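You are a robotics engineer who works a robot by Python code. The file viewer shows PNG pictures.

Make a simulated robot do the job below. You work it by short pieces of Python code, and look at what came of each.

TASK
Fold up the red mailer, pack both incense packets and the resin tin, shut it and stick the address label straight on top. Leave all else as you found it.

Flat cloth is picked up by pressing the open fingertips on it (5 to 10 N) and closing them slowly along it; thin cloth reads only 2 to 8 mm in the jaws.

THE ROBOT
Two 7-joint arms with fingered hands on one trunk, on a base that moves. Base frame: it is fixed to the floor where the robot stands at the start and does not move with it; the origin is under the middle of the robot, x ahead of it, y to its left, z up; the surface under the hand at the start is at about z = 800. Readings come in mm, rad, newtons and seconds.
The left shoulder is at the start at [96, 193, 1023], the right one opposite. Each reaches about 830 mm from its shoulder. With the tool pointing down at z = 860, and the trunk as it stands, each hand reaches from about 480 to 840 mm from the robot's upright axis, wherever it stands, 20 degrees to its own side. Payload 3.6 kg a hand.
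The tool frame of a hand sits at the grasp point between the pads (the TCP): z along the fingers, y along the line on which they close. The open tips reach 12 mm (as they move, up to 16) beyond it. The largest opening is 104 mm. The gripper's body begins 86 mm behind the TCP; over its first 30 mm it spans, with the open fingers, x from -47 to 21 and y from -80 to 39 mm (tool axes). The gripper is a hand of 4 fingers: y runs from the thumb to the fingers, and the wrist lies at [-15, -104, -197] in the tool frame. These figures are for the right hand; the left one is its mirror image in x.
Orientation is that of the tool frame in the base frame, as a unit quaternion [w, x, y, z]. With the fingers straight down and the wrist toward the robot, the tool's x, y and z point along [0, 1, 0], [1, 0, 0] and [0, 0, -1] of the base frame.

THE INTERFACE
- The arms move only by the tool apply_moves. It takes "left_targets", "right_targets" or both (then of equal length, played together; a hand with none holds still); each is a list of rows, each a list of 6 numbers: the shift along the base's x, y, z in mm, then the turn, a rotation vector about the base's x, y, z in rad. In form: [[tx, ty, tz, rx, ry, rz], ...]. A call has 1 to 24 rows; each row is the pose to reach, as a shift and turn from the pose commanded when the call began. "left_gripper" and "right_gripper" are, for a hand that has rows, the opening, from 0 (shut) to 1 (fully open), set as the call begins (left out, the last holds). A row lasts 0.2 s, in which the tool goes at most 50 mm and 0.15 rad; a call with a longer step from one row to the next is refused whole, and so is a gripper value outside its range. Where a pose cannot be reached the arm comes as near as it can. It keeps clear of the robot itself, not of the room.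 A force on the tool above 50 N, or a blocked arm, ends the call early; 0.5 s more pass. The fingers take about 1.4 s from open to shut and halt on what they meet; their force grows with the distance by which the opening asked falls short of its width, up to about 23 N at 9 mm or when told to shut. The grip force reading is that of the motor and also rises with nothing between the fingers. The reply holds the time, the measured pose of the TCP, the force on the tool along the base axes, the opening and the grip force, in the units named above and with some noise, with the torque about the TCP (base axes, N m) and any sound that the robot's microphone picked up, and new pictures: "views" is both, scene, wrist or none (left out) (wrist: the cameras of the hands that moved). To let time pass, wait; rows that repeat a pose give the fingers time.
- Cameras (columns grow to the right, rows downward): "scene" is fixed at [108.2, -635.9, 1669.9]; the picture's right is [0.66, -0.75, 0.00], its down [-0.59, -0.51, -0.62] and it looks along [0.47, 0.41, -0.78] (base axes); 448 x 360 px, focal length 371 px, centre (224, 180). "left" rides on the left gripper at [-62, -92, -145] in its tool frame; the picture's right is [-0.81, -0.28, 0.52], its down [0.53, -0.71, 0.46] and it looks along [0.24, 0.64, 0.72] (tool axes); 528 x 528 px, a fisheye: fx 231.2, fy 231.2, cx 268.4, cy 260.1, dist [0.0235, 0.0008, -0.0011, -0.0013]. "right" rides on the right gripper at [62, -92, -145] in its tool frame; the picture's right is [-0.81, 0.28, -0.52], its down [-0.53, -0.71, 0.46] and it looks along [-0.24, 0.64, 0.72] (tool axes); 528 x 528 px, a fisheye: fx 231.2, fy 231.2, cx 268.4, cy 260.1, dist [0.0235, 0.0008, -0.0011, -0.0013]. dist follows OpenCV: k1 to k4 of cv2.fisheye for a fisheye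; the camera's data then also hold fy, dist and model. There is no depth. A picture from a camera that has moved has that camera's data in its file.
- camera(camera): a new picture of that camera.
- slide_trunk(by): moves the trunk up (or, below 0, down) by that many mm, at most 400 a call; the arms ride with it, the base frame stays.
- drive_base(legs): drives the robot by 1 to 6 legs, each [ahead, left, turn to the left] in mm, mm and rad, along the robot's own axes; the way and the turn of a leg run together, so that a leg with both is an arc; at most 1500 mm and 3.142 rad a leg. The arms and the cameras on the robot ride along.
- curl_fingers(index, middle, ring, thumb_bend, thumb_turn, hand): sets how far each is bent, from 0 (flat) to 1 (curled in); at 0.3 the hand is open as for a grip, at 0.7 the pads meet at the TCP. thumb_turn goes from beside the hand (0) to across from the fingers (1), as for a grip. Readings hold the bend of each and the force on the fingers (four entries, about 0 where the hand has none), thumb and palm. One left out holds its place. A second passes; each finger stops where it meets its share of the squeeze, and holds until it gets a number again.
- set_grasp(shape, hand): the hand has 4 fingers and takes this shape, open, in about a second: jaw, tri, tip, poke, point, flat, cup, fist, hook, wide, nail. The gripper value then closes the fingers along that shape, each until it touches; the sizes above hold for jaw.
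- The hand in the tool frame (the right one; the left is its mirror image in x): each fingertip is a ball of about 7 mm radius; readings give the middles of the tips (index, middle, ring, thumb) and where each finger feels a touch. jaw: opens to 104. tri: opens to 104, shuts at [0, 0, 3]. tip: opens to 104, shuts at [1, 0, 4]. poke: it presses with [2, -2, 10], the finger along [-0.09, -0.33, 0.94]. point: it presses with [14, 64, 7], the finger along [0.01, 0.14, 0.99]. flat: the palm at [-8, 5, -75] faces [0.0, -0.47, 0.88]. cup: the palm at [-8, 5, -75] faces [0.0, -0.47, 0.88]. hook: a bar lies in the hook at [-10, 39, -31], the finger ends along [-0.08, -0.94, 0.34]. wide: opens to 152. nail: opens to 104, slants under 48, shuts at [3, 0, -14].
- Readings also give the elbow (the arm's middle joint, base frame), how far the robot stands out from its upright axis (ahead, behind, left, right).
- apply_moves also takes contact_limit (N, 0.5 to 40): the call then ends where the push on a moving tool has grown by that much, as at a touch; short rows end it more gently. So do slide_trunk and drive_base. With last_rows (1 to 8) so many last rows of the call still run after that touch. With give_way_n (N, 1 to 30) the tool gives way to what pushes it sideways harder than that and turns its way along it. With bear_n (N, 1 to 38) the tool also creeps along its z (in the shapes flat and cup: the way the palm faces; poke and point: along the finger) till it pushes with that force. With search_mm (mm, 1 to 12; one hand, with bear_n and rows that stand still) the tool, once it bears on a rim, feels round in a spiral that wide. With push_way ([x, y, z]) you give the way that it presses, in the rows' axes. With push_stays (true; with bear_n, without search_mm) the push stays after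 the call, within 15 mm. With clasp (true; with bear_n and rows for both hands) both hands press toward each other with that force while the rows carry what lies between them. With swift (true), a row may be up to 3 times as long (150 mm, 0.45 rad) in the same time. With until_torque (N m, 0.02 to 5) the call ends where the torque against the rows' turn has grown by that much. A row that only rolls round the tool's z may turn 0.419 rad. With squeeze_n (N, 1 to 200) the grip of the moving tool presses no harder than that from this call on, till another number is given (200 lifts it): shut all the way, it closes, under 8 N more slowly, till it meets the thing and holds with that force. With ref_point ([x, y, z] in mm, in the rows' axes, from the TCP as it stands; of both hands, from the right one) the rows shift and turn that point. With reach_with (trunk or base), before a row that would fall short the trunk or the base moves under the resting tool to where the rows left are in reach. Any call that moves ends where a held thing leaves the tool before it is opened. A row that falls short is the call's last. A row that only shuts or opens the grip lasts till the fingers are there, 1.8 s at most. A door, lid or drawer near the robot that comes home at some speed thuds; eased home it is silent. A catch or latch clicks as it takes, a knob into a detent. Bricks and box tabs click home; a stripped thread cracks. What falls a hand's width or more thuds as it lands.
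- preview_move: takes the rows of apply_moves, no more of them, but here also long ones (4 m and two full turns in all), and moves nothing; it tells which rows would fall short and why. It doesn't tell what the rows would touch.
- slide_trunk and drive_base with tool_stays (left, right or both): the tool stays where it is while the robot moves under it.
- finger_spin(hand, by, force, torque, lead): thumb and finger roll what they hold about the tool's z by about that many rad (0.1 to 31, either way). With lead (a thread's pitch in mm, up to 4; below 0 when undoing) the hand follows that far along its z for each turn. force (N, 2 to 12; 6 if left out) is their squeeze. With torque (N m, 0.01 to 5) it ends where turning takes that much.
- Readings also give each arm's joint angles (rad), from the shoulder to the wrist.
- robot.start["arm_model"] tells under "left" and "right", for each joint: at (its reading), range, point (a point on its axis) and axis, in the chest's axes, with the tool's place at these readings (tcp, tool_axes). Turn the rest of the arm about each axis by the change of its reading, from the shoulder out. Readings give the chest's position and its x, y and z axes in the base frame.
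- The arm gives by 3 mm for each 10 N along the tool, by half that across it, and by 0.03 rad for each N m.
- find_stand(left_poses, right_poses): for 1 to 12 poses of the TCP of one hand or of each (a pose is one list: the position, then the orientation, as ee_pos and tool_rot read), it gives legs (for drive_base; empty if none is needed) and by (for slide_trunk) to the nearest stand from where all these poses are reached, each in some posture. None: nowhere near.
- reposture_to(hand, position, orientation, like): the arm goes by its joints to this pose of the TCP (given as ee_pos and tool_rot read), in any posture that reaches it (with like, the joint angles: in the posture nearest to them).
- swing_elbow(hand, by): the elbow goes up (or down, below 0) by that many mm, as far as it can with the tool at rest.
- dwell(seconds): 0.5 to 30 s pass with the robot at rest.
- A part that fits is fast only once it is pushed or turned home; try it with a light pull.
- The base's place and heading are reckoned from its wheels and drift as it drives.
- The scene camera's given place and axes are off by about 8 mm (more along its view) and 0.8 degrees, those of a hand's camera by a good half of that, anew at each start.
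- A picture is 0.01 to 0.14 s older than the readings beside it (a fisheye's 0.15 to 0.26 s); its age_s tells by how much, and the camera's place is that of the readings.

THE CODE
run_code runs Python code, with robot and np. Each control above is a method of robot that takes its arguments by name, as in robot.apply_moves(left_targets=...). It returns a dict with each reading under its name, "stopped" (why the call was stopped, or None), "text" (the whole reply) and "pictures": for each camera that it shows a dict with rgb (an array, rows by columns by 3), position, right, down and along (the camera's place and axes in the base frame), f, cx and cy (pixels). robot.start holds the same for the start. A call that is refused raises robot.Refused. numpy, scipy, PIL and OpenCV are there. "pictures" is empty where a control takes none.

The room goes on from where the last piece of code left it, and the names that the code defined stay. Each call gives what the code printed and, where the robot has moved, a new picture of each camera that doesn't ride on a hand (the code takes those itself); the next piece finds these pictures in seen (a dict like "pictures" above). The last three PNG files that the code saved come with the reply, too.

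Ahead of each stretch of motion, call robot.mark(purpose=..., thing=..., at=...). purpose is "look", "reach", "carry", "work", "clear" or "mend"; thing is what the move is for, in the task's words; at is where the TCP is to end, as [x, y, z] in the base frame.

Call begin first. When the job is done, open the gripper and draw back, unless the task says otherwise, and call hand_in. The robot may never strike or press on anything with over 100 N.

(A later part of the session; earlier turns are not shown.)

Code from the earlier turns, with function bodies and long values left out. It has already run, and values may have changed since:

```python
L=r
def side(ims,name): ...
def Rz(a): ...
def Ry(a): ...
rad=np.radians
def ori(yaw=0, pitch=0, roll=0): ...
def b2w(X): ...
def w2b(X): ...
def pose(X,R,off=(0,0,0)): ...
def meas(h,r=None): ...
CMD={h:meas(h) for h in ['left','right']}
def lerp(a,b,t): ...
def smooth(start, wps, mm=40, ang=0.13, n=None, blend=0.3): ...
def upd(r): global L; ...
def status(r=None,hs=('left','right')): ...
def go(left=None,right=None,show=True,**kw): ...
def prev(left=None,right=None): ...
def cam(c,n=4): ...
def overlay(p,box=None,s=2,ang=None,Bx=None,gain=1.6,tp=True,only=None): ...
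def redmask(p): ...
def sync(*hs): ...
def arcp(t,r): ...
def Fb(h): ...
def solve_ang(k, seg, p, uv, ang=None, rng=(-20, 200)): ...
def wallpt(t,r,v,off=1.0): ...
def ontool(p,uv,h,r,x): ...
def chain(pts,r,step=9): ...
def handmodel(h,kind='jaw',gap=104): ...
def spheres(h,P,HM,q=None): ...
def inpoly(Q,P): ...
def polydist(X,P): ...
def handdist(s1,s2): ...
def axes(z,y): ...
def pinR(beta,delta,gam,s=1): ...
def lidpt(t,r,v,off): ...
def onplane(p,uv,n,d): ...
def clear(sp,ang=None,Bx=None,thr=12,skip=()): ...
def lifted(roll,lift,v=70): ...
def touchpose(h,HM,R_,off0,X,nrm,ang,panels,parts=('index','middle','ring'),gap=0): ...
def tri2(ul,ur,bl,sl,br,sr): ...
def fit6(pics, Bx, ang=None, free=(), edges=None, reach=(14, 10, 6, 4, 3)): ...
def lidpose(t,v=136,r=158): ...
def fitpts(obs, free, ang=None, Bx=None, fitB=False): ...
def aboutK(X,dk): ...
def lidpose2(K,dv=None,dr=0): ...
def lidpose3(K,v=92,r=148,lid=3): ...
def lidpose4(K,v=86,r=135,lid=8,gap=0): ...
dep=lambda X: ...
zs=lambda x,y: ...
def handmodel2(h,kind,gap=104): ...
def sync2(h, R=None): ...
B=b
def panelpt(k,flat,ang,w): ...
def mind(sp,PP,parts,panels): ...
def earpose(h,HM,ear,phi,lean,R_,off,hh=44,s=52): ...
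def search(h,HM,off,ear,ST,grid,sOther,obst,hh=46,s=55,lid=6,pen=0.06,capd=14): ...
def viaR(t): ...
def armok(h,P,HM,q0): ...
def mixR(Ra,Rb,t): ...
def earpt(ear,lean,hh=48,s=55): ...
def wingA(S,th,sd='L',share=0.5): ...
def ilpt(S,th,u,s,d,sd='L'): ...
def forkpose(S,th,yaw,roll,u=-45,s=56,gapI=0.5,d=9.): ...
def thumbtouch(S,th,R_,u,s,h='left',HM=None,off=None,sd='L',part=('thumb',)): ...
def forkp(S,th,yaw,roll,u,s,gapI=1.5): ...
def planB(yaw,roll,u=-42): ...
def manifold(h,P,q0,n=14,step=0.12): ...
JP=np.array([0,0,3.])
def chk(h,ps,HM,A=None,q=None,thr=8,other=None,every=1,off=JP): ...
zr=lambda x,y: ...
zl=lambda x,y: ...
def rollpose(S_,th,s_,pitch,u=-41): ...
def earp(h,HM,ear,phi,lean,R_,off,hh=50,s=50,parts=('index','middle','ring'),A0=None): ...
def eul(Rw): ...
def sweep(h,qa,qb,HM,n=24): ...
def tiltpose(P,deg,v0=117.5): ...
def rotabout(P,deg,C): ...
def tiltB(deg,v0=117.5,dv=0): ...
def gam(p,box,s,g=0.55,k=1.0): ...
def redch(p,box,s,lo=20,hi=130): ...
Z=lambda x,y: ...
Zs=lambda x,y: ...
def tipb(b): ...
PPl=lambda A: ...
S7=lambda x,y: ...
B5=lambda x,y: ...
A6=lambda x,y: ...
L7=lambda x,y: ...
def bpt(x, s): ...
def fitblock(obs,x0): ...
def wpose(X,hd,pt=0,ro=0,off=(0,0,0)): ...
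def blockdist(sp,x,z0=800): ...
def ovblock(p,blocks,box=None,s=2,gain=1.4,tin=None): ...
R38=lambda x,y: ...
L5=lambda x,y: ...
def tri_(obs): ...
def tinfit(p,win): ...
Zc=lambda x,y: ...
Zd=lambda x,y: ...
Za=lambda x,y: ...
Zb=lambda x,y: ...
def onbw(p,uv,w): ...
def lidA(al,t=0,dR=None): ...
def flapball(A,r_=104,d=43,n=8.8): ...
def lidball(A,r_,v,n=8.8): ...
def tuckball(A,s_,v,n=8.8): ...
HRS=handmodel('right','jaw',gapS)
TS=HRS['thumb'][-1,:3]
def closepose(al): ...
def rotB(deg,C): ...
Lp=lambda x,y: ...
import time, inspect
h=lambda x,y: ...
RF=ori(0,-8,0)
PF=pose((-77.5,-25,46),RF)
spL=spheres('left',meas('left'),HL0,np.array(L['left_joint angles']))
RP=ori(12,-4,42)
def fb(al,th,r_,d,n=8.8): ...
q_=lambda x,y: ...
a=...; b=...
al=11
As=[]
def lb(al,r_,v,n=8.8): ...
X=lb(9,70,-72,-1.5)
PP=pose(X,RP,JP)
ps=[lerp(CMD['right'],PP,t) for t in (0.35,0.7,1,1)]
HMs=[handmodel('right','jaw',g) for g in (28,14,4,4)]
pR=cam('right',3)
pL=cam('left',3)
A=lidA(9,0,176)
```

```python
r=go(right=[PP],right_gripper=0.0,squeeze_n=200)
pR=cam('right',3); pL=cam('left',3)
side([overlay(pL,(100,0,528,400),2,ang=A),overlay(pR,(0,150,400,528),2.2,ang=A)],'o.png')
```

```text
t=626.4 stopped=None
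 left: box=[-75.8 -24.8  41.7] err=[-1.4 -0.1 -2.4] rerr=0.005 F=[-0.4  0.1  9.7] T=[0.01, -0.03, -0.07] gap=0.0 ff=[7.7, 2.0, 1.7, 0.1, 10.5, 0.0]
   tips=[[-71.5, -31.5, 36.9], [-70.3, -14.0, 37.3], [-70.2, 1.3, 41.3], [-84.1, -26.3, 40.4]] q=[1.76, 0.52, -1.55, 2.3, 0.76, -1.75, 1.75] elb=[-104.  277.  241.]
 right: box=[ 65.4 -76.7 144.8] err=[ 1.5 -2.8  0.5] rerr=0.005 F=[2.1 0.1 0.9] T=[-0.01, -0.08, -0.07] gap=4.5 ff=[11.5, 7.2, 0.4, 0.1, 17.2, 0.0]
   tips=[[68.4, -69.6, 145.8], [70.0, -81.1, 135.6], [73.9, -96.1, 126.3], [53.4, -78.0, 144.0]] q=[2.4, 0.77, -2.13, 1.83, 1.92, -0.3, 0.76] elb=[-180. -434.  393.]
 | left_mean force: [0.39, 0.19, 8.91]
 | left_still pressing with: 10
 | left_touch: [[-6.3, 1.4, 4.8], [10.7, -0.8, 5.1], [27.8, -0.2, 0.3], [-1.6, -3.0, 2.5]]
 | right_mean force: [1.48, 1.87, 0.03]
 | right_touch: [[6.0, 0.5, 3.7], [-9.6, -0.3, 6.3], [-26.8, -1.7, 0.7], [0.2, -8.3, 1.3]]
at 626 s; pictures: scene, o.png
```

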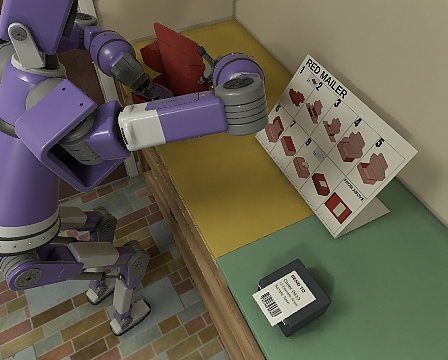

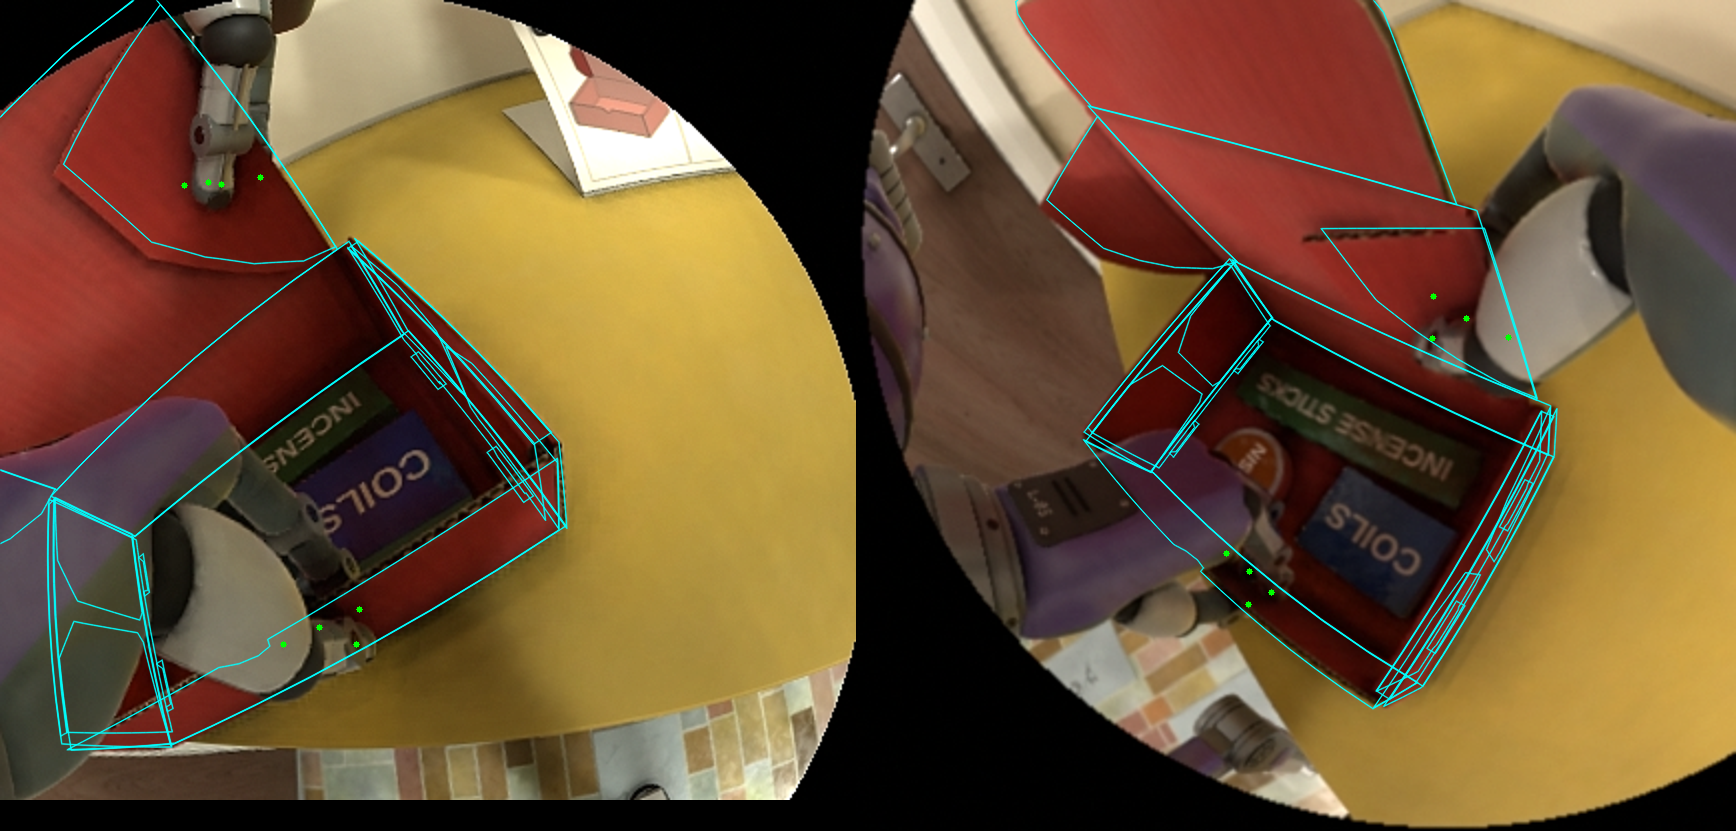

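```python
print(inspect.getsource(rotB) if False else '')
HC=np.array([75.5,0,73.])
def swing(P,dal,C=HC):
    # rotate a pose with the lid (forward) by dal degrees about the hinge
    Rw=Rz(B[3])@Ry(-rad(dal))@Rz(-B[3]); c=b2w(C)
    return (c+Rw@(P[0]-c),Rw@P[1])
HR4=handmodel('right','jaw',4)
ps=[swing(PP,d) for d in (6,12,18,24,30,36,42)]
print([ (w2b(P[0]).round(0),eul(P[1])) for P in ps])
chk('right',ps,HR4,[lidA(9+d,0,176) for d in (6,12,18,24,30,36,42)],thr=-1)
prev(right=ps)
print([ (j['range']) for j in robot.start['arm_model']['right']['joints']] if 'joints' in robot.start['arm_model']['right'] else robot.start['arm_model']['right'])
```

```text
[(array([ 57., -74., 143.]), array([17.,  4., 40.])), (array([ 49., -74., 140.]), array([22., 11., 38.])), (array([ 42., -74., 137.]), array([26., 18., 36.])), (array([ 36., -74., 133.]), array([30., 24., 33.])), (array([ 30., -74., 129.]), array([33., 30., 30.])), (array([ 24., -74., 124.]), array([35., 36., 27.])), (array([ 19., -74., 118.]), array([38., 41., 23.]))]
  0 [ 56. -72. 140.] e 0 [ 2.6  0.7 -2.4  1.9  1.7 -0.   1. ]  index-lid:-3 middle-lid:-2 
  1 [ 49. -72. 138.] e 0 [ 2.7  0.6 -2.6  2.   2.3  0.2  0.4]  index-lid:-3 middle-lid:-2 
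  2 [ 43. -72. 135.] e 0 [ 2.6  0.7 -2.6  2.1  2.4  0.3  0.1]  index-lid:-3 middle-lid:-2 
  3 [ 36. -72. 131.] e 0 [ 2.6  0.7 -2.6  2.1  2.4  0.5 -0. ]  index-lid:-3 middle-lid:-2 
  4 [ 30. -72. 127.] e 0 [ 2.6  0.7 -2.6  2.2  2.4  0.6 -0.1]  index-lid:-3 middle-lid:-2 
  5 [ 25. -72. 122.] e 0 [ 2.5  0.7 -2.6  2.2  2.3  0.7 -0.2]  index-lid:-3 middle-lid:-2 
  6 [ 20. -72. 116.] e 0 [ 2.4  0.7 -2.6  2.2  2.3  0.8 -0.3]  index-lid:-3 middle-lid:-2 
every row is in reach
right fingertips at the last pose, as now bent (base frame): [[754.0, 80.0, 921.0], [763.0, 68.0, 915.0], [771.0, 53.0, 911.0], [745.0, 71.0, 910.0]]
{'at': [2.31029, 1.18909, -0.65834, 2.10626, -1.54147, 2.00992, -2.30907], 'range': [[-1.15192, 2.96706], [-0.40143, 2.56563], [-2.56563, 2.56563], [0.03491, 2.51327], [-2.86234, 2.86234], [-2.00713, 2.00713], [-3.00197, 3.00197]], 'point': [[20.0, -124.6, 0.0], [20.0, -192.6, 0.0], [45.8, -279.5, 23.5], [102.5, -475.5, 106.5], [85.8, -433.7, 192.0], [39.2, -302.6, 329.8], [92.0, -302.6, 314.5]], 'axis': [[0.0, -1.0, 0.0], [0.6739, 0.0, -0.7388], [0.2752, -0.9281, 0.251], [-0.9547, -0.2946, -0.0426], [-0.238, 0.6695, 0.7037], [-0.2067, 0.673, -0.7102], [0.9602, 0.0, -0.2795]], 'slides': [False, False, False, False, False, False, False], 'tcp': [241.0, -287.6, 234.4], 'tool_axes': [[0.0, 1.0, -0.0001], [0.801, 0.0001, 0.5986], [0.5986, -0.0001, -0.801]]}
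at 626 s; pictures: scene
```

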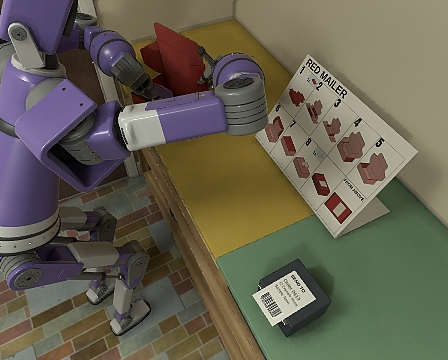

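```python
def fl(al,th,r_,d,n=8.8):
    X=fb(al,th,r_,d,n).copy(); X[1]*=-1; return X
def LA(al,dL=None,dR=None,t=0):
    A=lidA(al,t,dR)
    if dL is not None: A['dL']=dL
    return A
def tb(be,t,s_,v,n=8.8):
    X=tuckball(lidA(90-be,t),s_,v,n); return w2b(X) if np.linalg.norm(X)>500 else X
HL42=handmodel('left','jaw',42); HL104=handmodel('left','jaw',104); HR104=handmodel('right','jaw',104)
idx=lambda HM:HM['index'][-1,:3]; thm=lambda HM:HM['thumb'][-1,:3]
RL=ori(-12,-4,-42)
spR=spheres('right',meas('right'),HR4,np.array(L['right_joint angles']))
st=meas('left')
wps=[pose((-76,-25,100),RF,JP),pose((-70,60,128),ori(-3,-8,-10),JP),pose((-45,175,140),ori(-8,-6,-28)),pose((5,185,143),ori(-12,-4,-38),thm(HL42)),pose(fl(10,50,80,42,16),RL,thm(HL42))]
pa=smooth(st,wps,mm=42,ang=0.13)
print('reach',len(pa)); q1=chk('left',pa,HL42,LA(10,50,176),other=spR,thr=12)
ths=[50,63,76,89,100]
pb=[pose(fl(10,t,85,42),RL,thm(HL42)) for t in ths]
print('flap'); q2=chk('left',pb,HL42,[LA(10,t,176) for t in ths],q=q1,other=spR,thr=8,off=idx(HL42))
# tuck poses
TK=[(1,1,5),(2,30,14),(5,59,21),(10,76,21),(16,86,17),(23,95,13),(28,101,10),(22,96,12)]
qS=chk('right',[swing(PP,d) for d in (6,12,18,24,30,36)],HR4,LA(45,90,176),thr=-50,every=6)
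for hh,HM,q0,v0 in [('right',HR104,qS,0),('left',HL104,q2,-10)]:
    P0=swing(PP,36) if hh=='right' else pb[-1]
    tk=[pose(tb(be,t,50,v0),ori(0,p,0),thm(HM)) for be,t,p in TK]
    pre=smooth(P0,[pose((0,-160 if hh=='right' else 160,170),ori(20 if hh=='right' else -15,20,15 if hh=='right' else -25)),pose((-50,v0,210),ori(0,5,0)),tk[0]],mm=30,ang=0.1)
    print(hh,'to tuck'); q=chk(hh,pre,HM,thr=-50,q=q0,every=3)
    print(hh,'tuck'); chk(hh,tk,HM,[LA(90-be,90,90,t) for be,t,p in TK],q=q,thr=6,off=thm(HM))
```

```text
reach 9
  0 [-76. -23.  80.] e 0 [ 1.8  0.5 -1.5  2.3  0.9 -1.8  1.8] h137 w197  84
  1 [-74.   4. 109.] e 0 [ 1.9  0.7 -1.4  2.4  0.9 -1.8  1.7] h108 w164  103
  2 [-70.  44. 122.] e 0 [ 1.8  0.9 -1.3  2.5  1.  -1.6  1.6] h72 w123  131
  3 [-64.  85. 129.] e 0 [ 1.8  1.2 -1.2  2.5  1.1 -1.3  1.4] h57 w98  163
  4 [-56. 125. 133.] e 0 [ 1.7  1.4 -1.2  2.4  1.2 -1.1  1.2] h88 w92 middle-dL:7 193
  5 [-38. 161. 137.] e 0 [ 1.7  1.5 -1.2  2.3  1.5 -0.8  0.8] h99 w97  218
  6 [ -1. 176. 139.] e 0 [ 1.6  1.5 -1.2  2.1  1.8 -0.8  0.5] h70 w95 index-dL:11 220
  7 [ 39. 167. 142.] e 0 [ 1.7  1.4 -1.2  1.9  1.9 -0.8  0.4] h51 w92  206
  8 [ 68. 138. 146.] e 0 [ 1.7  1.2 -1.2  1.8  1.9 -0.8  0.4] h52 w95 thumb-dL:7 178
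flap
  0 [ 88. 120. 153.] e 0 [ 1.7  1.2 -1.2  1.8  1.9 -0.8  0.5] h57 w95 thumb-dL:-1 172
  1 [ 82. 114. 151.] e 0 [ 1.7  1.3 -1.2  1.9  1.8 -0.8  0.5] h59 w95 thumb-dL:-1 165
  2 [ 77. 105. 151.] e 0 [ 1.7  1.3 -1.2  1.9  1.8 -0.7  0.5] h59 w95 index-lid:5 index-dL:5 thumb-dL:-1 156
  3 [ 73.  96. 150.] e 0 [ 1.7  1.2 -1.2  1.9  1.8 -0.7  0.6] h58 w95 index-lid:1 index-dL:6 middle-lid:3 middle-dL:3 thumb-dL:-1 147
  4 [ 72.  88. 150.] e 0 [ 1.7  1.2 -1.2  1.9  1.7 -0.7  0.6] h57 w95 index-lid:0 middle-lid:1 middle-dL:3 ring-lid:6 ring-dL:7 thumb-dL:-1 139
  5 [ 25. -72. 122.] e 0 [ 2.5  0.7 -2.6  2.2  2.3  0.7 -0.2]   
right to tuck
  2 [   6. -129.  155.] e 13 [ 2.7  0.9 -2.6  2.3  2.9  0.5 -0.7]   
  3 [  -1. -131.  165.] e 27 [ 2.7  0.9 -2.6  2.4  2.9  0.6 -0.8]   
  4 [ -10. -119.  174.] e 40 [ 2.6  0.9 -2.6  2.4  2.9  0.8 -0.8]   
  5 [-19. -98. 182.] e 53 [ 2.6  0.9 -2.6  2.5  2.9  0.9 -0.8]   
  6 [-27. -73. 189.] e 61 [ 2.6  0.9 -2.6  2.5  2.9  0.8 -0.8]   
  7 [-35. -47. 193.] e 72 [ 2.6  0.8 -2.6  2.5  2.9  0.9 -0.7]   
  8 [-44. -21. 189.] e 83 [ 2.6  0.7 -2.6  2.5  2.9  1.  -0.6]   
  9 [-52.  -5. 171.] e 95 [ 2.5  0.6 -2.6  2.5  2.9  1.1 -0.6]   
  10 [-56.  -0. 144.] e 8 [ 0.8 -0.4 -0.7  2.3  2.5  2.  -2.9]   
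  11 [-59.  -0. 116.] e 0 [ 0.7 -0.4 -0.7  2.3  2.5  2.  -2.9]   
  12 [-61.  -0.  89.] e 0 [ 0.7 -0.3 -0.7  2.3  2.5  1.9 -2.9]   
right tuck
  0 [-121.    0.   85.] e 0 [ 0.7 -0.3 -0.7  2.3  2.5  1.9 -2.9]  thumb-tuck:-1 
  1 [-119.   -0.   63.] e 0 [ 0.6 -0.2 -0.8  2.3  2.5  1.7 -2.8]  index-lid:5 middle-lid:4 thumb-tuck:-1 
  2 [-107.   -0.   51.] e 0 [ 0.5 -0.1 -0.9  2.3  2.4  1.5 -2.7]  index-lid:3 middle-lid:3 thumb-tuck:-1 
  3 [-97.   0.  57.] e 0 [ 0.6 -0.1 -0.9  2.3  2.5  1.6 -2.7]  index-lid:4 middle-lid:4 thumb-tuck:-1 
  4 [-91.   0.  70.] e 0 [ 0.6 -0.2 -0.8  2.3  2.5  1.6 -2.8]  index-lid:5 middle-lid:4 thumb-F:4 thumb-tuck:-1 
  5 [-83.   0.  86.] e 0 [ 0.7 -0.3 -0.7  2.2  2.5  1.7 -2.8]  thumb-tuck:-1 
  6 [-77.  -0.  97.] e 0 [ 0.8 -0.3 -0.7  2.2  2.6  1.8 -2.9]  thumb-tuck:-1 thenar-lid:4 thenar-tuck:3 
  7 [-83.  -0.  83.] e 0 [ 0.7 -0.3 -0.7  2.2  2.6  1.7 -2.8]  index-lid:5 middle-lid:5 thumb-tuck:-1 thenar-lid:5 thenar-tuck:4 
left to tuck
  2 [ 18. 134. 160.] e 0 [ 1.7  1.5 -1.2  2.3  1.3 -0.6  1. ] h92 w94  
  5 [-15. 102. 180.] e 9 [ 1.8  1.3 -1.2  2.5  0.9 -1.1  1.4] h74 w92  
  6 [-24.  75. 187.] e 14 [ 1.8  1.1 -1.2  2.5  0.9 -1.4  1.4] h63 w100  
  7 [-33.  47. 193.] e 10 [ 1.9  0.9 -1.2  2.5  0.9 -1.7  1.5] h81 w123  
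  8 [-42.  19. 192.] e 0 [ 1.9  0.7 -1.2  2.5  0.9 -1.9  1.6] h110 w154  
  11 [-58. -10. 119.] e 0 [ 1.9  0.5 -1.5  2.5  0.7 -1.9  1.8] h135 w193  
  12 [-61. -10.  89.] e 0 [ 1.8  0.5 -1.5  2.5  0.6 -1.9  1.8] h132 w193  
left tuck
  0 [-121.  -10.   85.] e 0 [ 1.8  0.5 -1.5  2.5  0.6 -1.9  1.8] h132 w193 thumb-tuck:-1 
  1 [-119.  -10.   63.] e 0 [ 1.8  0.5 -1.7  2.5  0.3 -2.   1.8] h138 w201 index-lid:5 middle-lid:4 thumb-tuck:-1 
  2 [-107.  -10.   51.] e 0 [ 1.8  0.5 -1.8  2.5  0.1 -2.   1.9] h142 w205 index-lid:3 middle-lid:3 thumb-tuck:-1 
  3 [-97. -10.  57.] e 0 [ 1.8  0.5 -1.8  2.5  0.2 -2.   1.8] h139 w201 index-lid:4 middle-lid:4 thumb-tuck:-1 
  4 [-91. -10.  70.] e 0 [ 1.8  0.5 -1.7  2.4  0.3 -1.9  1.8] h133 w194 index-lid:5 middle-lid:4 thumb-F:2 thumb-tuck:-1 
  5 [-83. -10.  86.] e 0 [ 1.9  0.6 -1.6  2.4  0.5 -1.9  1.8] h130 w189 thumb-F:5 thumb-tuck:-1 
  6 [-77. -10.  97.] e 0 [ 1.9  0.6 -1.6  2.4  0.6 -1.8  1.7] h128 w185 thumb-tuck:-1 thenar-lid:4 thenar-tuck:3 
  7 [-83. -10.  83.] e 0 [ 1.8  0.6 -1.6  2.4  0.5 -1.8  1.8] h129 w188 index-lid:5 middle-lid:5 thumb-F:2 thumb-tuck:-1 thenar-lid:5 thenar-tuck:4
at 626 s; pictures: none, as the robot has not moved
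```

```python
print({k:L[k] for k in L if 'base' in k or 'chest' in k or 'stands' in k or 'out' in k})
import contextlib
@contextlib.contextmanager
def moved(ahead,left=0,turn=0,dz=0):
    cp=L['chest position']; ca=L['chest axes']
    hd=BH; c=np.array([BX[0],BX[1],0]); d=Rz(hd)@np.array([ahead,left,0.])+[0,0,dz]
    L['chest position']=(c+d+Rz(turn)@(np.array(cp)-c)).tolist(); L['chest axes']=(np.array(ca)@Rz(turn).T).tolist()
    try: yield
    finally: L['chest position']=cp; L['chest axes']=ca
BX=(265.8,121.8); BH=-0.063
def carry(hh,P,q,ahead,left=0,turn=0,dz=0,n=8):
    for i in range(1,n+1):
        with moved(ahead*i/n,left*i/n,turn*i/n,dz*i/n):
            q=armok(hh,P,HR4,q)[0]
    return q
RH=lambda y,p,ro=0:ori(y,p,ro)
for mv in [(-90,0),(-120,0),(-100,-50)]:
    print('=====',mv)
    q=carry('right',PP,np.array(L['right_joint angles']),*mv); print(q.round(2))
    with moved(*mv):
        qS=chk('right',[swing(PP,d) for d in np.arange(4,37,4)],HR4,LA(45,90,176),thr=-50,every=2,q=q)
        hold=pose((66,-15,83),ori(70,10,0),idx(HR104))
        pre=smooth(swing(PP,36),[pose((35,-140,140),ori(45,30,22)),pose((70,-110,130),ori(65,15,5)),hold],mm=30,ang=0.1)
        print('to hold'); chk('right',pre,HR104,LA(88,90,90),thr=5,q=qS,every=3,off=idx(HR104))
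        print('left'); q1=chk('left',pa,HL42,LA(10,50,176),thr=0,every=4); q2=chk('left',pb,HL42,[LA(10,t,176) for t in ths],q=q1,thr=-5,every=5)
        tk=[pose(tb(be,t,50,15),ori(0,p,0),thm(HL104)) for be,t,p in TK]
        pre=smooth(pb[-1],[pose((0,160,170),ori(-15,10,-25)),pose((-50,15,210),ori(0,0,0)),tk[0]],mm=30,ang=0.1)
        q=chk('left',pre,HL104,thr=-50,q=q2,every=4); chk('left',tk,HL104,[LA(90-be,90,90,t) for be,t,p in TK],q=q,thr=0,off=thm(HL104),every=3)
```

```text
{"right joints allow a turn about the tool's z of": [2.793, -2.094], 'stands out': [599.0, 268.0, 382.0, 468.0], 'chest position': [325.9, 119.8, 1145.3], 'chest axes': [[0.86, -0.0536, -0.5075], [0.0622, 0.9981, 0.0001], [0.5065, -0.0316, 0.8617]]}
===== (-90, 0)
[ 2.16  0.62 -1.83  1.37  2.18 -0.55  0.36]
  1 [ 54. -72. 140.] e 0 [ 2.2  0.7 -1.9  1.5  2.1 -0.4  0.4]   
  3 [ 45. -72. 136.] e 0 [ 2.3  0.7 -2.1  1.6  1.9 -0.1  0.5]   
  5 [ 36. -72. 131.] e 0 [ 2.5  0.6 -2.5  1.7  2.   0.3  0.5]   
  7 [ 29. -72. 125.] e 0 [ 2.5  0.6 -2.6  1.8  2.1  0.5  0.3]   
  8 [ 25. -72. 122.] e 0 [ 2.5  0.6 -2.6  1.8  2.1  0.6  0.2]   
to hold
  2 [ 76. -93. 163.] e 0 [ 2.5  0.6 -2.6  1.6  1.1  0.4  1.1]   
  5 [ 84. -78. 155.] e 0 [ 2.5  0.5 -2.6  1.4  0.6  0.6  1.4]   
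  8 [ 83. -48. 129.] e 0 [ 2.5  0.4 -2.6  1.2  0.4  0.6  1.5]   
  10 [ 66. -15.  83.] e 0 [ 2.4  0.3 -2.6  1.3  0.3  0.6  1.5]  index-lid:0 middle-K:2 middle-lid:2 thumb-eKR:2 thumb-SR:-1 thumb-PR:0 
left
  3 [-64.  85. 129.] e 0 [ 1.8  1.  -1.3  2.2  1.1 -1.3  1.2] h97 w137  
  7 [ 39. 167. 142.] e 0 [ 1.7  1.1 -1.1  1.5  1.9 -0.9  0.3] h59 w108  
  8 [ 68. 138. 146.] e 0 [ 1.7  1.  -1.1  1.4  1.9 -0.9  0.3] h66 w118  
  4 [ 47. 100. 148.] e 0 [ 1.7  1.  -1.2  1.5  1.8 -0.9  0.4] h89 w143  
  3 [ -2. 132. 171.] e 0 [ 1.8  1.2 -1.2  2.   1.3 -0.9  0.9] h117 w123  
  7 [-43.  39. 192.] e 0 [ 2.   0.8 -1.3  2.2  1.  -1.6  1.4] h135 w171  
  11 [-61.  15.  89.] e 0 [ 1.9  0.7 -1.5  2.2  0.6 -1.6  1.6] h137 w194  
  2 [-107.   15.   51.] e 0 [ 1.8  0.6 -1.7  2.3  0.2 -1.6  1.7] h135 w198 thumb-tuck:-1 
  5 [-83.  15.  86.] e 0 [ 1.9  0.6 -1.6  2.2  0.5 -1.6  1.6] h139 w195 thumb-tuck:-1 
  7 [-83.  15.  83.] e 0 [ 1.9  0.6 -1.6  2.1  0.5 -1.5  1.6] h139 w195 thumb-tuck:-1 
===== (-120, 0)
[ 2.11  0.54 -1.76  1.17  2.24 -0.64  0.25]
  1 [ 54. -72. 140.] e 0 [ 2.1  0.6 -1.8  1.4  2.1 -0.4  0.3]   
  3 [ 45. -72. 136.] e 0 [ 2.1  0.7 -1.9  1.5  2.  -0.3  0.3]   
  5 [ 36. -72. 131.] e 0 [ 2.2  0.7 -2.1  1.6  1.9  0.   0.4]   
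  7 [ 29. -72. 125.] e 0 [ 2.3  0.6 -2.3  1.7  2.   0.3  0.3]   
  8 [ 25. -72. 122.] e 0 [ 2.3  0.6 -2.3  1.7  2.   0.4  0.2]   
to hold
  2 [ 76. -93. 163.] e 0 [ 2.5  0.6 -2.6  1.5  1.   0.5  1.2]   
  5 [ 84. -78. 155.] e 0 [ 2.5  0.4 -2.6  1.2  0.6  0.6  1.5]   
  8 [ 83. -48. 129.] e 0 [ 2.4  0.3 -2.6  1.   0.4  0.8  1.6]   
  10 [ 66. -15.  83.] e 0 [ 2.4  0.2 -2.6  1.1  0.3  0.7  1.5]  index-lid:0 middle-K:2 middle-lid:2 thumb-eKR:2 thumb-SR:-1 thumb-PR:0 
left
  3 [-64.  85. 129.] e 0 [ 1.8  1.  -1.3  2.   1.1 -1.3  1.1] h113 w152  
  7 [ 39. 167. 142.] e 0 [ 1.7  1.  -1.1  1.3  1.9 -1.   0.2] h65 w116  
  8 [ 68. 138. 146.] e 0 [ 1.8  0.8 -1.1  1.2  1.9 -1.   0.2] h74 w128  
  4 [ 47. 100. 148.] e 0 [ 1.8  0.9 -1.1  1.4  1.8 -0.9  0.4] h97 w152  
  3 [ -2. 132. 171.] e 0 [ 1.8  1.1 -1.2  1.9  1.3 -0.9  0.8] h127 w136  
  7 [-43.  39. 192.] e 0 [ 2.1  0.7 -1.3  2.   1.  -1.5  1.3] h149 w186  
  11 [-61.  15.  89.] e 0 [ 1.9  0.6 -1.5  2.1  0.7 -1.5  1.5] h150 w206  
  2 [-107.   15.   51.] e 0 [ 1.8  0.6 -1.7  2.2  0.2 -1.6  1.7] h146 w208 thumb-tuck:-1 
  5 [-83.  15.  86.] e 0 [ 1.9  0.6 -1.6  2.   0.5 -1.5  1.5] h152 w208 thumb-tuck:-1 
  7 [-83.  15.  83.] e 0 [ 1.9  0.6 -1.6  2.   0.5 -1.5  1.5] h152 w208 thumb-tuck:-1 
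===== (-100, -50)
[ 2.16  0.48 -1.84  1.29  2.15 -0.52  0.44]
  1 [ 54. -72. 140.] e 0 [ 2.2  0.5 -1.9  1.5  2.  -0.3  0.5]   
  3 [ 45. -72. 136.] e 0 [ 2.4  0.5 -2.3  1.6  1.9  0.   0.7]   
  5 [ 36. -72. 131.] e 0 [ 2.5  0.4 -2.6  1.7  2.1  0.4  0.6]   
  7 [ 29. -72. 125.] e 0 [ 2.5  0.4 -2.6  1.8  2.3  0.6  0.3]   
  8 [ 25. -72. 122.] e 0 [ 2.5  0.4 -2.6  1.8  2.3  0.6  0.2]   
to hold
  2 [ 76. -93. 163.] e 0 [ 2.5  0.5 -2.6  1.6  1.3  0.4  1. ]   
  5 [ 84. -78. 155.] e 0 [ 2.5  0.4 -2.6  1.4  0.7  0.5  1.4]   
  8 [ 83. -48. 129.] e 0 [ 2.5  0.2 -2.6  1.2  0.4  0.6  1.6]   
  10 [ 66. -15.  83.] e 0 [ 2.4  0.1 -2.6  1.2  0.4  0.6  1.5]  index-lid:0 middle-K:2 middle-lid:2 thumb-eKR:2 thumb-SR:-1 thumb-PR:0 
left
  3 [-64.  85. 129.] e 0 [ 1.8  1.1 -1.3  2.1  1.2 -1.2  1. ] h145 w177  
  7 [ 39. 167. 142.] e 0 [ 1.7  1.1 -1.2  1.3  2.  -1.   0.1] h78 w128  
  8 [ 68. 138. 146.] e 0 [ 1.8  1.  -1.2  1.2  2.  -1.   0.1] h86 w136  
  4 [ 47. 100. 148.] e 0 [ 1.8  1.  -1.2  1.4  2.  -0.9  0.2] h108 w162  
  3 [ -2. 132. 171.] e 0 [ 1.9  1.3 -1.3  1.9  1.5 -0.8  0.7] h147 w171  
  7 [-43.  39. 192.] e 0 [ 2.1  0.9 -1.3  2.1  1.  -1.5  1.3] h161 w198  
  11 [-61.  15.  89.] e 0 [ 1.9  0.8 -1.5  2.2  0.7 -1.5  1.5] h158 w214  
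  2 [-107.   15.   51.] e 0 [ 1.8  0.8 -1.7  2.3  0.2 -1.5  1.6] h153 w216 thumb-tuck:-1 
  5 [-83.  15.  86.] e 0 [ 1.9  0.8 -1.6  2.2  0.5 -1.4  1.5] h160 w216 thumb-tuck:-1 
  7 [-83.  15.  83.] e 0 [ 1.9  0.8 -1.6  2.2  0.5 -1.4  1.5] h160 w216 thumb-tuck:-1
at 626 s; pictures: none, as the robot has not moved
```

```python
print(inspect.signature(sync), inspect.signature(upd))
sync2('left',PF[1])
up=[pose((-77,-25,62),RF),pose((-78,-24,90),RF),pose((-80,-15,115),RF)]
robot.mark(purpose='clear',thing='front wall of the red mailer',at=up[-1][0].tolist())
r=go(left=[pose((-76.5,-25,45),RF)]+up,left_gripper=0.40)
```

```text
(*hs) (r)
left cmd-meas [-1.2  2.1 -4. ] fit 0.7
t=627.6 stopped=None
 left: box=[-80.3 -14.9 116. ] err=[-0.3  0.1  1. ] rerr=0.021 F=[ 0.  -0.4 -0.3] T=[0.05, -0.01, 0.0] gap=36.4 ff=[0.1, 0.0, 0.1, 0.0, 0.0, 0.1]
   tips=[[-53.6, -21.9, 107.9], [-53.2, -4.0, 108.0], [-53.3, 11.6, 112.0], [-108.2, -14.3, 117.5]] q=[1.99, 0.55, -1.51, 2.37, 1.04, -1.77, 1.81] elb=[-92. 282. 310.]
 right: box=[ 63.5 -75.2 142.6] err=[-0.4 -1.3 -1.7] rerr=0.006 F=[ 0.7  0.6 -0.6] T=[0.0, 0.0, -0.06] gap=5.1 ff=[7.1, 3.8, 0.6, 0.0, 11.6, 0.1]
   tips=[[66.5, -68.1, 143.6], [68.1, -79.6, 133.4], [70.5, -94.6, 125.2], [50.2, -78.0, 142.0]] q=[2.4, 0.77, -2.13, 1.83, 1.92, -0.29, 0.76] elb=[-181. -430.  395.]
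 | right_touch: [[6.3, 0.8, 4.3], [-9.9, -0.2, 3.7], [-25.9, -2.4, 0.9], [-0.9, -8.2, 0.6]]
at 628 s; pictures: scene
```

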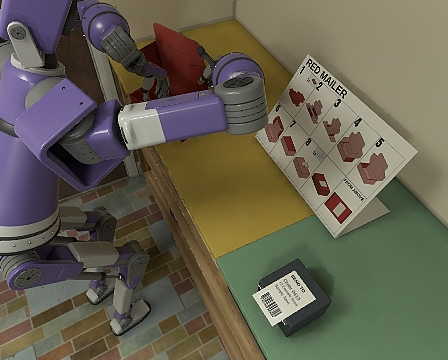

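```python
pL0=cam('left',3); pR0=cam('right',3)
robot.mark(purpose='reach',thing='left dust flap of the red mailer',at=pb[0][0].tolist())
r=robot.drive_base(legs=[[-110,0,0]],tool_stays='right')
upd(r); status(r); print(r['text'][:600])
pL=cam('left',3); pR=cam('right',3)
A=LA(9,50,176)
side([overlay(pL,(100,0,528,400),2,ang=A),overlay(pR,(0,150,400,528),2.2,ang=A)],'o.png')
```

```text
t=630.3 stopped=None
 left: box=[-190.8   -9.7  116.3] err=[-110.8    5.3    1.3] rerr=0.022 F=[-0.1 -0.2  0.5] T=[0.0, -0.03, -0.01] gap=41.3 ff=[0.0, 0.0, 0.0, 0.0, 0.0, 0.0]
   tips=[[-163.8, -16.4, 108.0], [-163.7, 1.3, 108.3], [-163.0, 17.5, 111.7], [-220.2, -9.4, 117.9]] q=[1.98, 0.55, -1.52, 2.37, 1.03, -1.77, 1.81] elb=[-204.  289.  310.]
 right: box=[ 61.1 -76.3 144. ] err=[-2.8 -2.4 -0.3] rerr=0.006 F=[ 0.2  1.1 -1.1] T=[0.03, -0.01, -0.02] gap=2.1 ff=[7.4, 4.1, 1.4, 0.1, 13.2, 0.1]
   tips=[[63.1, -68.9, 146.1], [64.3, -81.6, 133.2], [68.0, -97.1, 127.3], [48.7, -79.5, 141.8]] q=[2.1, 0.57, -1.77, 1.24, 2.2, -0.61, 0.29] elb=[-248. -377.  336.]
 | right_touch: [[6.2, -0.9, 3.8], [-11.4, -1.6, 4.7], [-27.8, -3.1, -1.5], [-1.9, -7.0, 2.4]]
time: 630.3
left_ee_pos: [544.2, 137.7, 916.3]
left_tool_rot: [-0.055, 0.708, 0.702, -0.058]
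left_contact_force: [-0.1, -0.2, 0.5]
left_wrist_torque: [0.0, -0.03, -0.01]
left_finger_gap: 41.3
left_gripper_force: 0.0
left_shape: jaw
left_bend: [0.54, 0.54, 0.54, 0.54, 1.0]
left_finger forces: [0.0, 0.0, 0.0, 0.0, 0.0, 0.0]
left_fingertips: [[-6.5, 28.0, 3.9], [11.1, 27.9, 3.5], [27.3, 28.0, 0.0], [0.1, -29.3, 3.1]]
left_joint angles: [1.984, 0.545, -1.515, 2.368, 1.028, -1.768, 1.81]
left_elbow: [532.1, 436.9, 1110.5]
right_ee_pos: [795.9, 70.3, 944.0]
right_tool_rot: [-0.298, 0.581, 0.731, 0.1
at 630 s; pictures: scene, o.png
```

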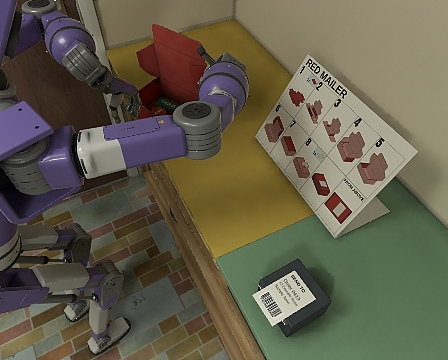

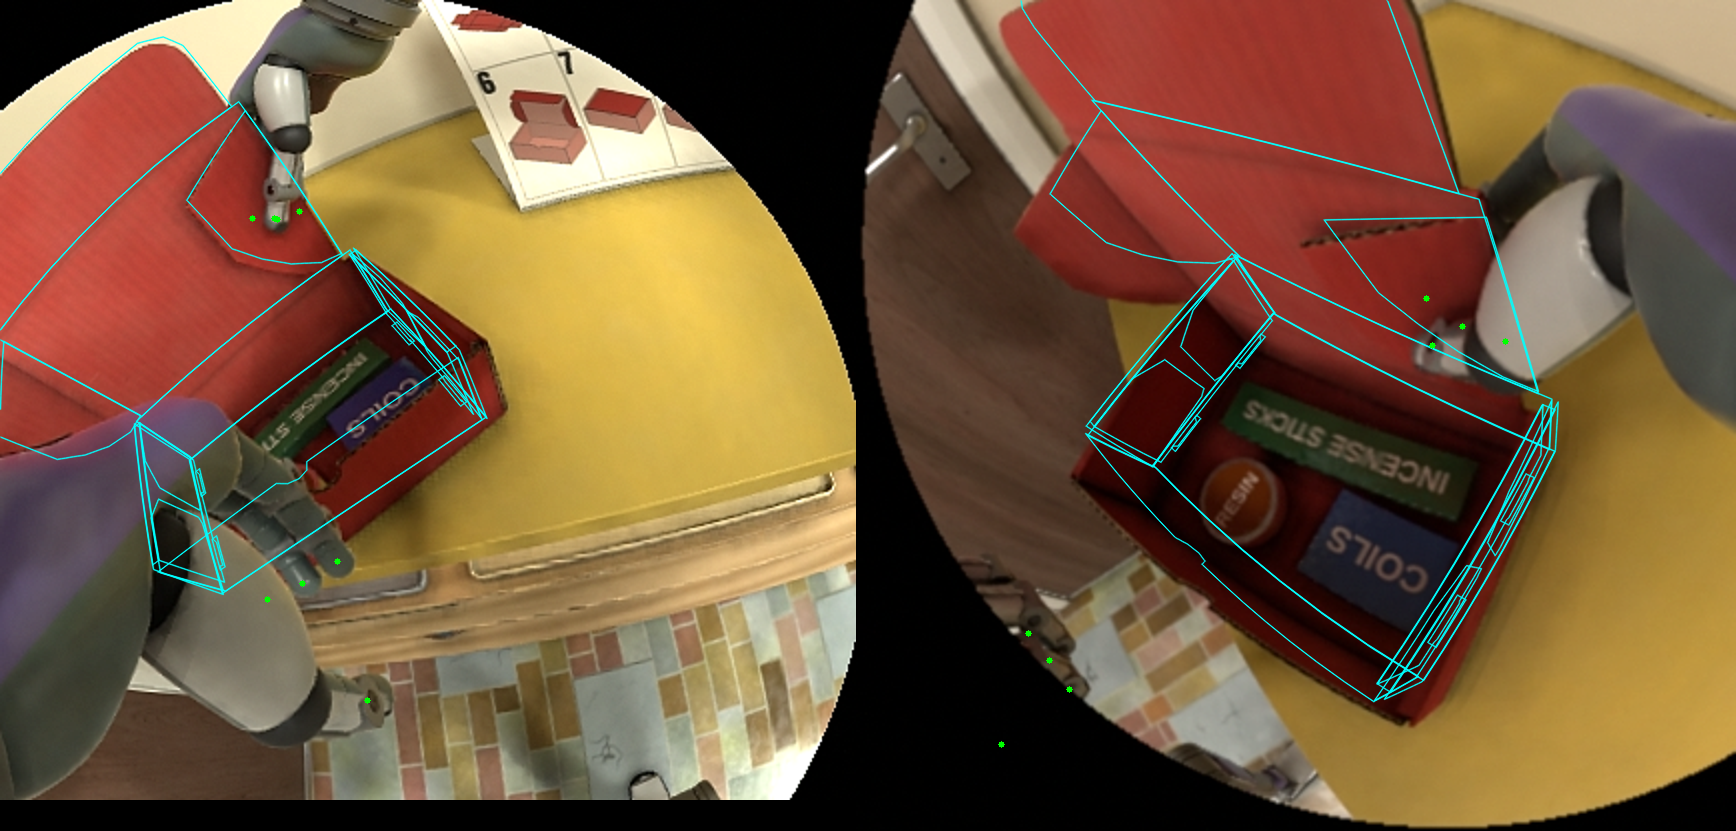

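```python
BX=(265.8-110*np.cos(BH),121.8-110*np.sin(BH))
l_=lambda x,y:np.array([x/2+100,y/2])
obs=[(pR,'F',(-145.5,113),q_(1074,477)),(pR,'F',(-145.5,-113),q_(1411,723)),(pR,'dL',(263,167),q_(1015,233)),(pR,'K',(146.5,106),q_(1198,302)),(pR,'F',(-136.5,0),q_(1214,592)),(pR,'dR',(263,-167),q_(1302,246)),
(pL,'F',(-145.5,-113),l_(487,342)),(pL,'base',(-75,-116),l_(507,407)),(pL,'K',(146.5,-106),l_(340,258)),(pL,'F',(-136.5,0),l_(325,487)),(pL,'dR',(263,-167),l_(186,208))]
a,b=fitpts(obs,['lid','dL','K'],ang=A,fitB=True)
side([overlay(pL,(100,0,528,400),2,ang=a,Bx=b),overlay(pR,(0,150,400,528),2.2,ang=a,Bx=b)],'o.png')
```

```text
{'lid': -0.9, 'dL': 45.9, 'K': 96.6} [720.707 139.305 800.      0.118] [-1.3  2.2 -2.3 -0.4 -3.8 -1.1  2.6 -2.2 -4.4  0.6 -0.8 -0.2 -2.8 -0.7 -1.7 -1.6  2.8  1.1  2.4 -4.6  1.2 -3.3]
at 630 s; pictures: o.png
```

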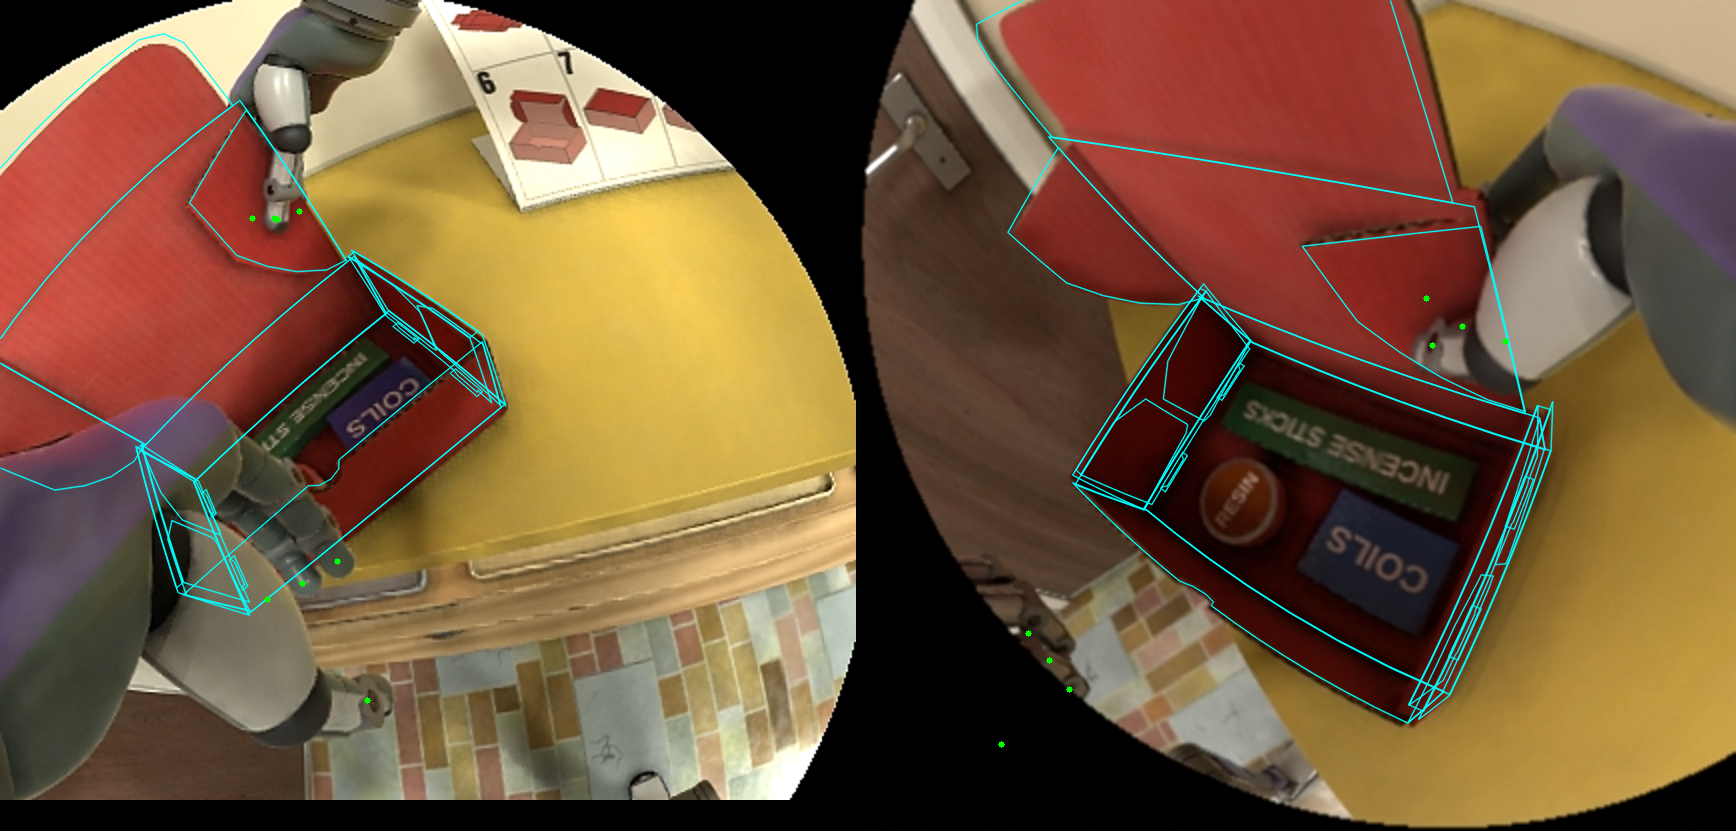

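```python
B[:]=[721.5,139.3,800,0.118]
bl=(230,90,380,270); br=(80,200,340,490)
side([gam(pL,bl,6,0.6),gam(pR,br,3.7,0.6)],'o.png')
print(tri_([(pL,l_(487,342)),(pR,q_(1411,723))]),tri_([(pL,l_(325,487)),(pR,q_(1214,592))]),tri_([(pL,l_(186,208)),(pR,q_(1302,246))]))
print([w2b(meas('right')[0]+meas('right')[1]@np.array(t)).round(1) for t in L['right_fingertips']])
```

```text
(array([ -80.8, -114.8,   69.1]), np.float64(0.6)) (array([-77.4,   4.1,  54. ]), np.float64(2.7)) (array([ 52.1, -42.1, 184.7]), np.float64(0.7))
[array([ 68.6, -70.1, 146.1]), array([ 68.2, -82.9, 133.2]), array([ 70.1, -98.7, 127.3]), array([ 53. , -78.9, 141.8])]
at 630 s; pictures: o.png
```

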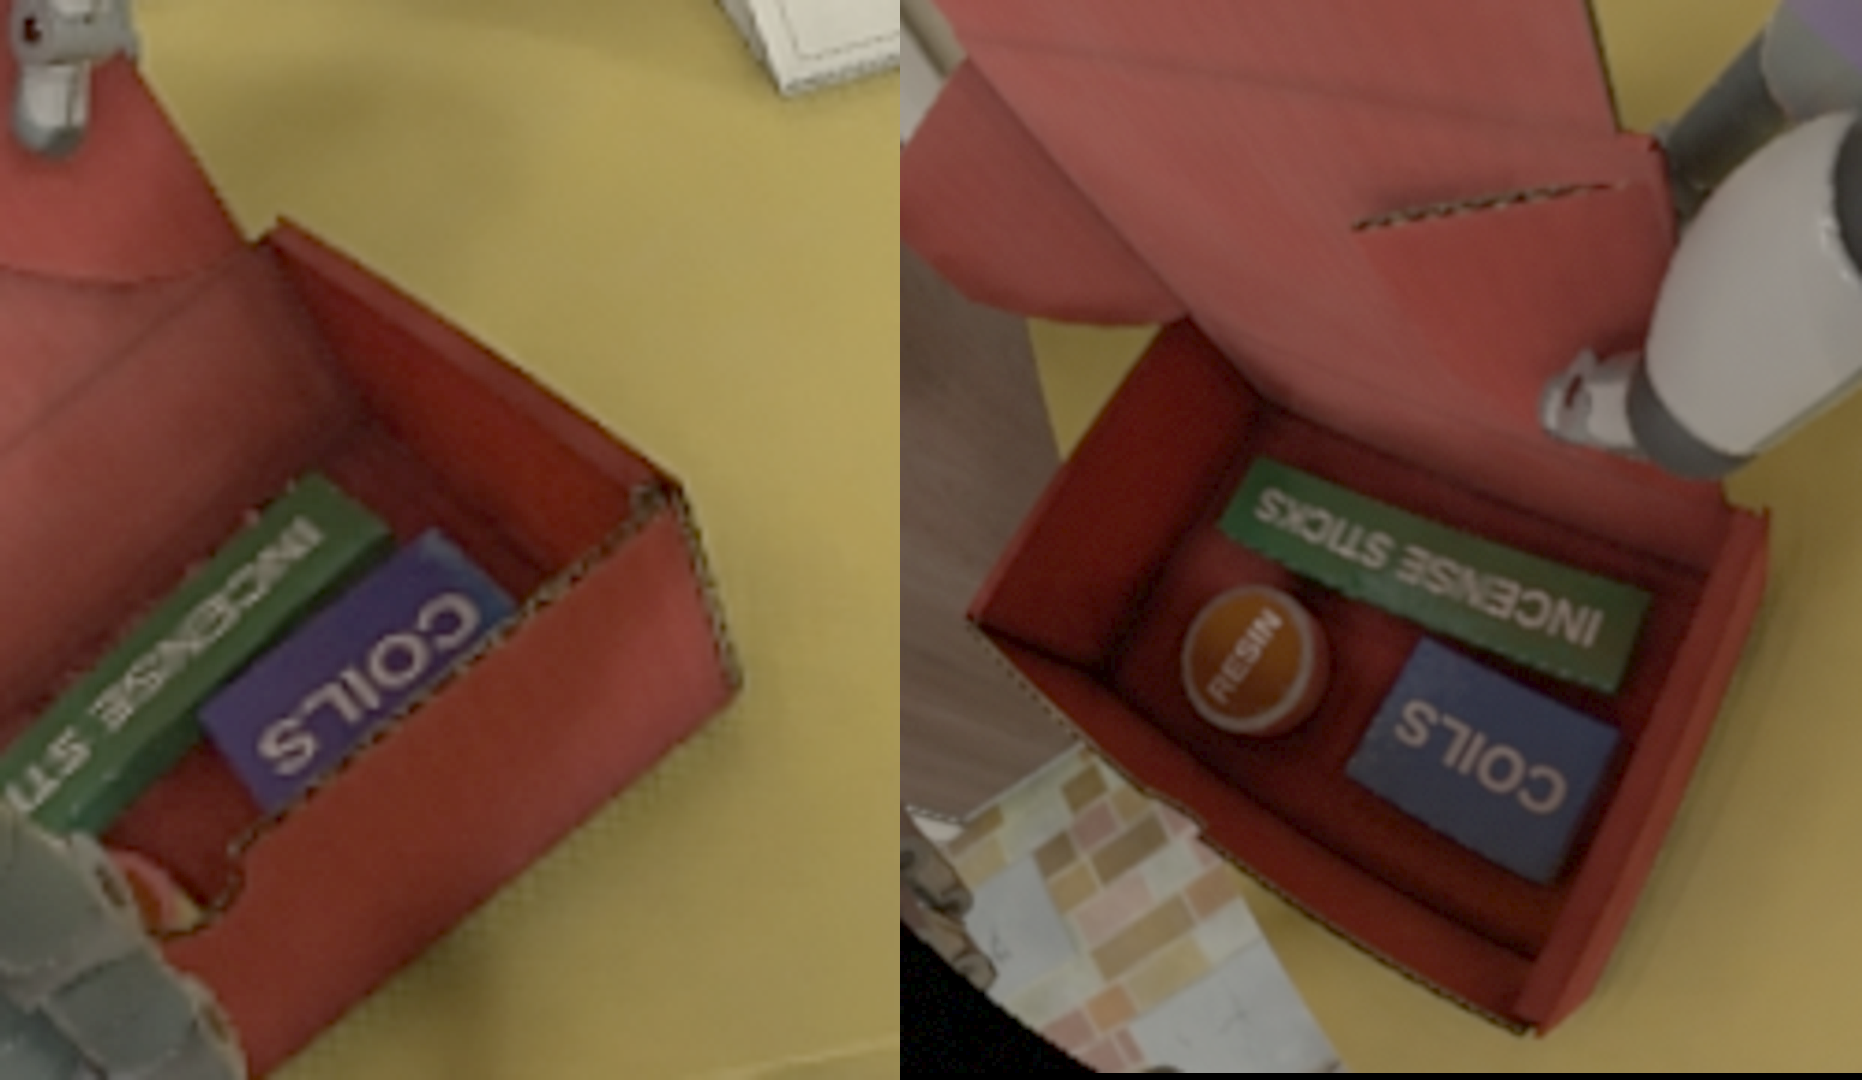

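```python
lz=lambda x,y:np.array([x/6+230-0.42,y/6+90-0.42]); rz=lambda x,y:np.array([(x-900)/3.7+80-0.36,y/3.7+200-0.36])
print('R back top',tri_([(pL,lz(280,215)),(pR,rz(1768,512))]))
print('R front top',tri_([(pL,lz(680,482)),(pR,rz(1540,1037))]))
print('sticks corner',tri_([(pL,lz(313,472)),(pR,rz(1650,593))]))
print('coils corner',tri_([(pL,lz(197,712)),(pR,rz(1422,638))]))
for nm,p,uv,w in [('hingeR',pL,lz(252,245),72),('F top R',pL,lz(655,497),71),('F bot R',pL,lz(742,690),0),('floor BR',pL,lz(362,420),2),('FL top',pR,rz(970,618),72),('hingeL',pR,rz(1192,318),72),('floor BL',pR,rz(1258,400),2),('floor FL',pR,rz(1108,668),2),('F top mid',pR,rz(1350,935),71),('F top mid',pL,lz(420,700),71),('floor F',pR,rz(1350,835),2),('floor K',pR,rz(1500,490),2)]:
    print(nm,onbw(p,uv,w))
```

```text
R back top (array([  67.5, -116.2,   73.7]), np.float64(0.8))
R front top (array([ -80.9, -115.4,   70.9]), np.float64(0.0))
sticks corner (array([ 50.1, -81.6,  14.4]), np.float64(0.4))
coils corner (array([  5.7, -16.3,  16.6]), np.float64(0.4))
hingeR [  68.  -104.7   72. ]
F top R [ -80.  -109.9   71. ]
F bot R [ -79.7 -114.8    0. ]
floor BR [  69.3 -104.7    2. ]
FL top [-77.1 114.3  72. ]
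hingeL [ 65.3 105.3  72. ]
floor BL [ 66.7 115.2   2. ]
floor FL [-69.2 106.6   2. ]
F top mid [-80.6 -62.1  71. ]
F top mid [-82.1 -52.1  71. ]
floor F [-68.8 -20.6   2. ]
floor K [ 70.5 -10.4   2. ]
at 630 s; pictures: none, as the robot has not moved
```

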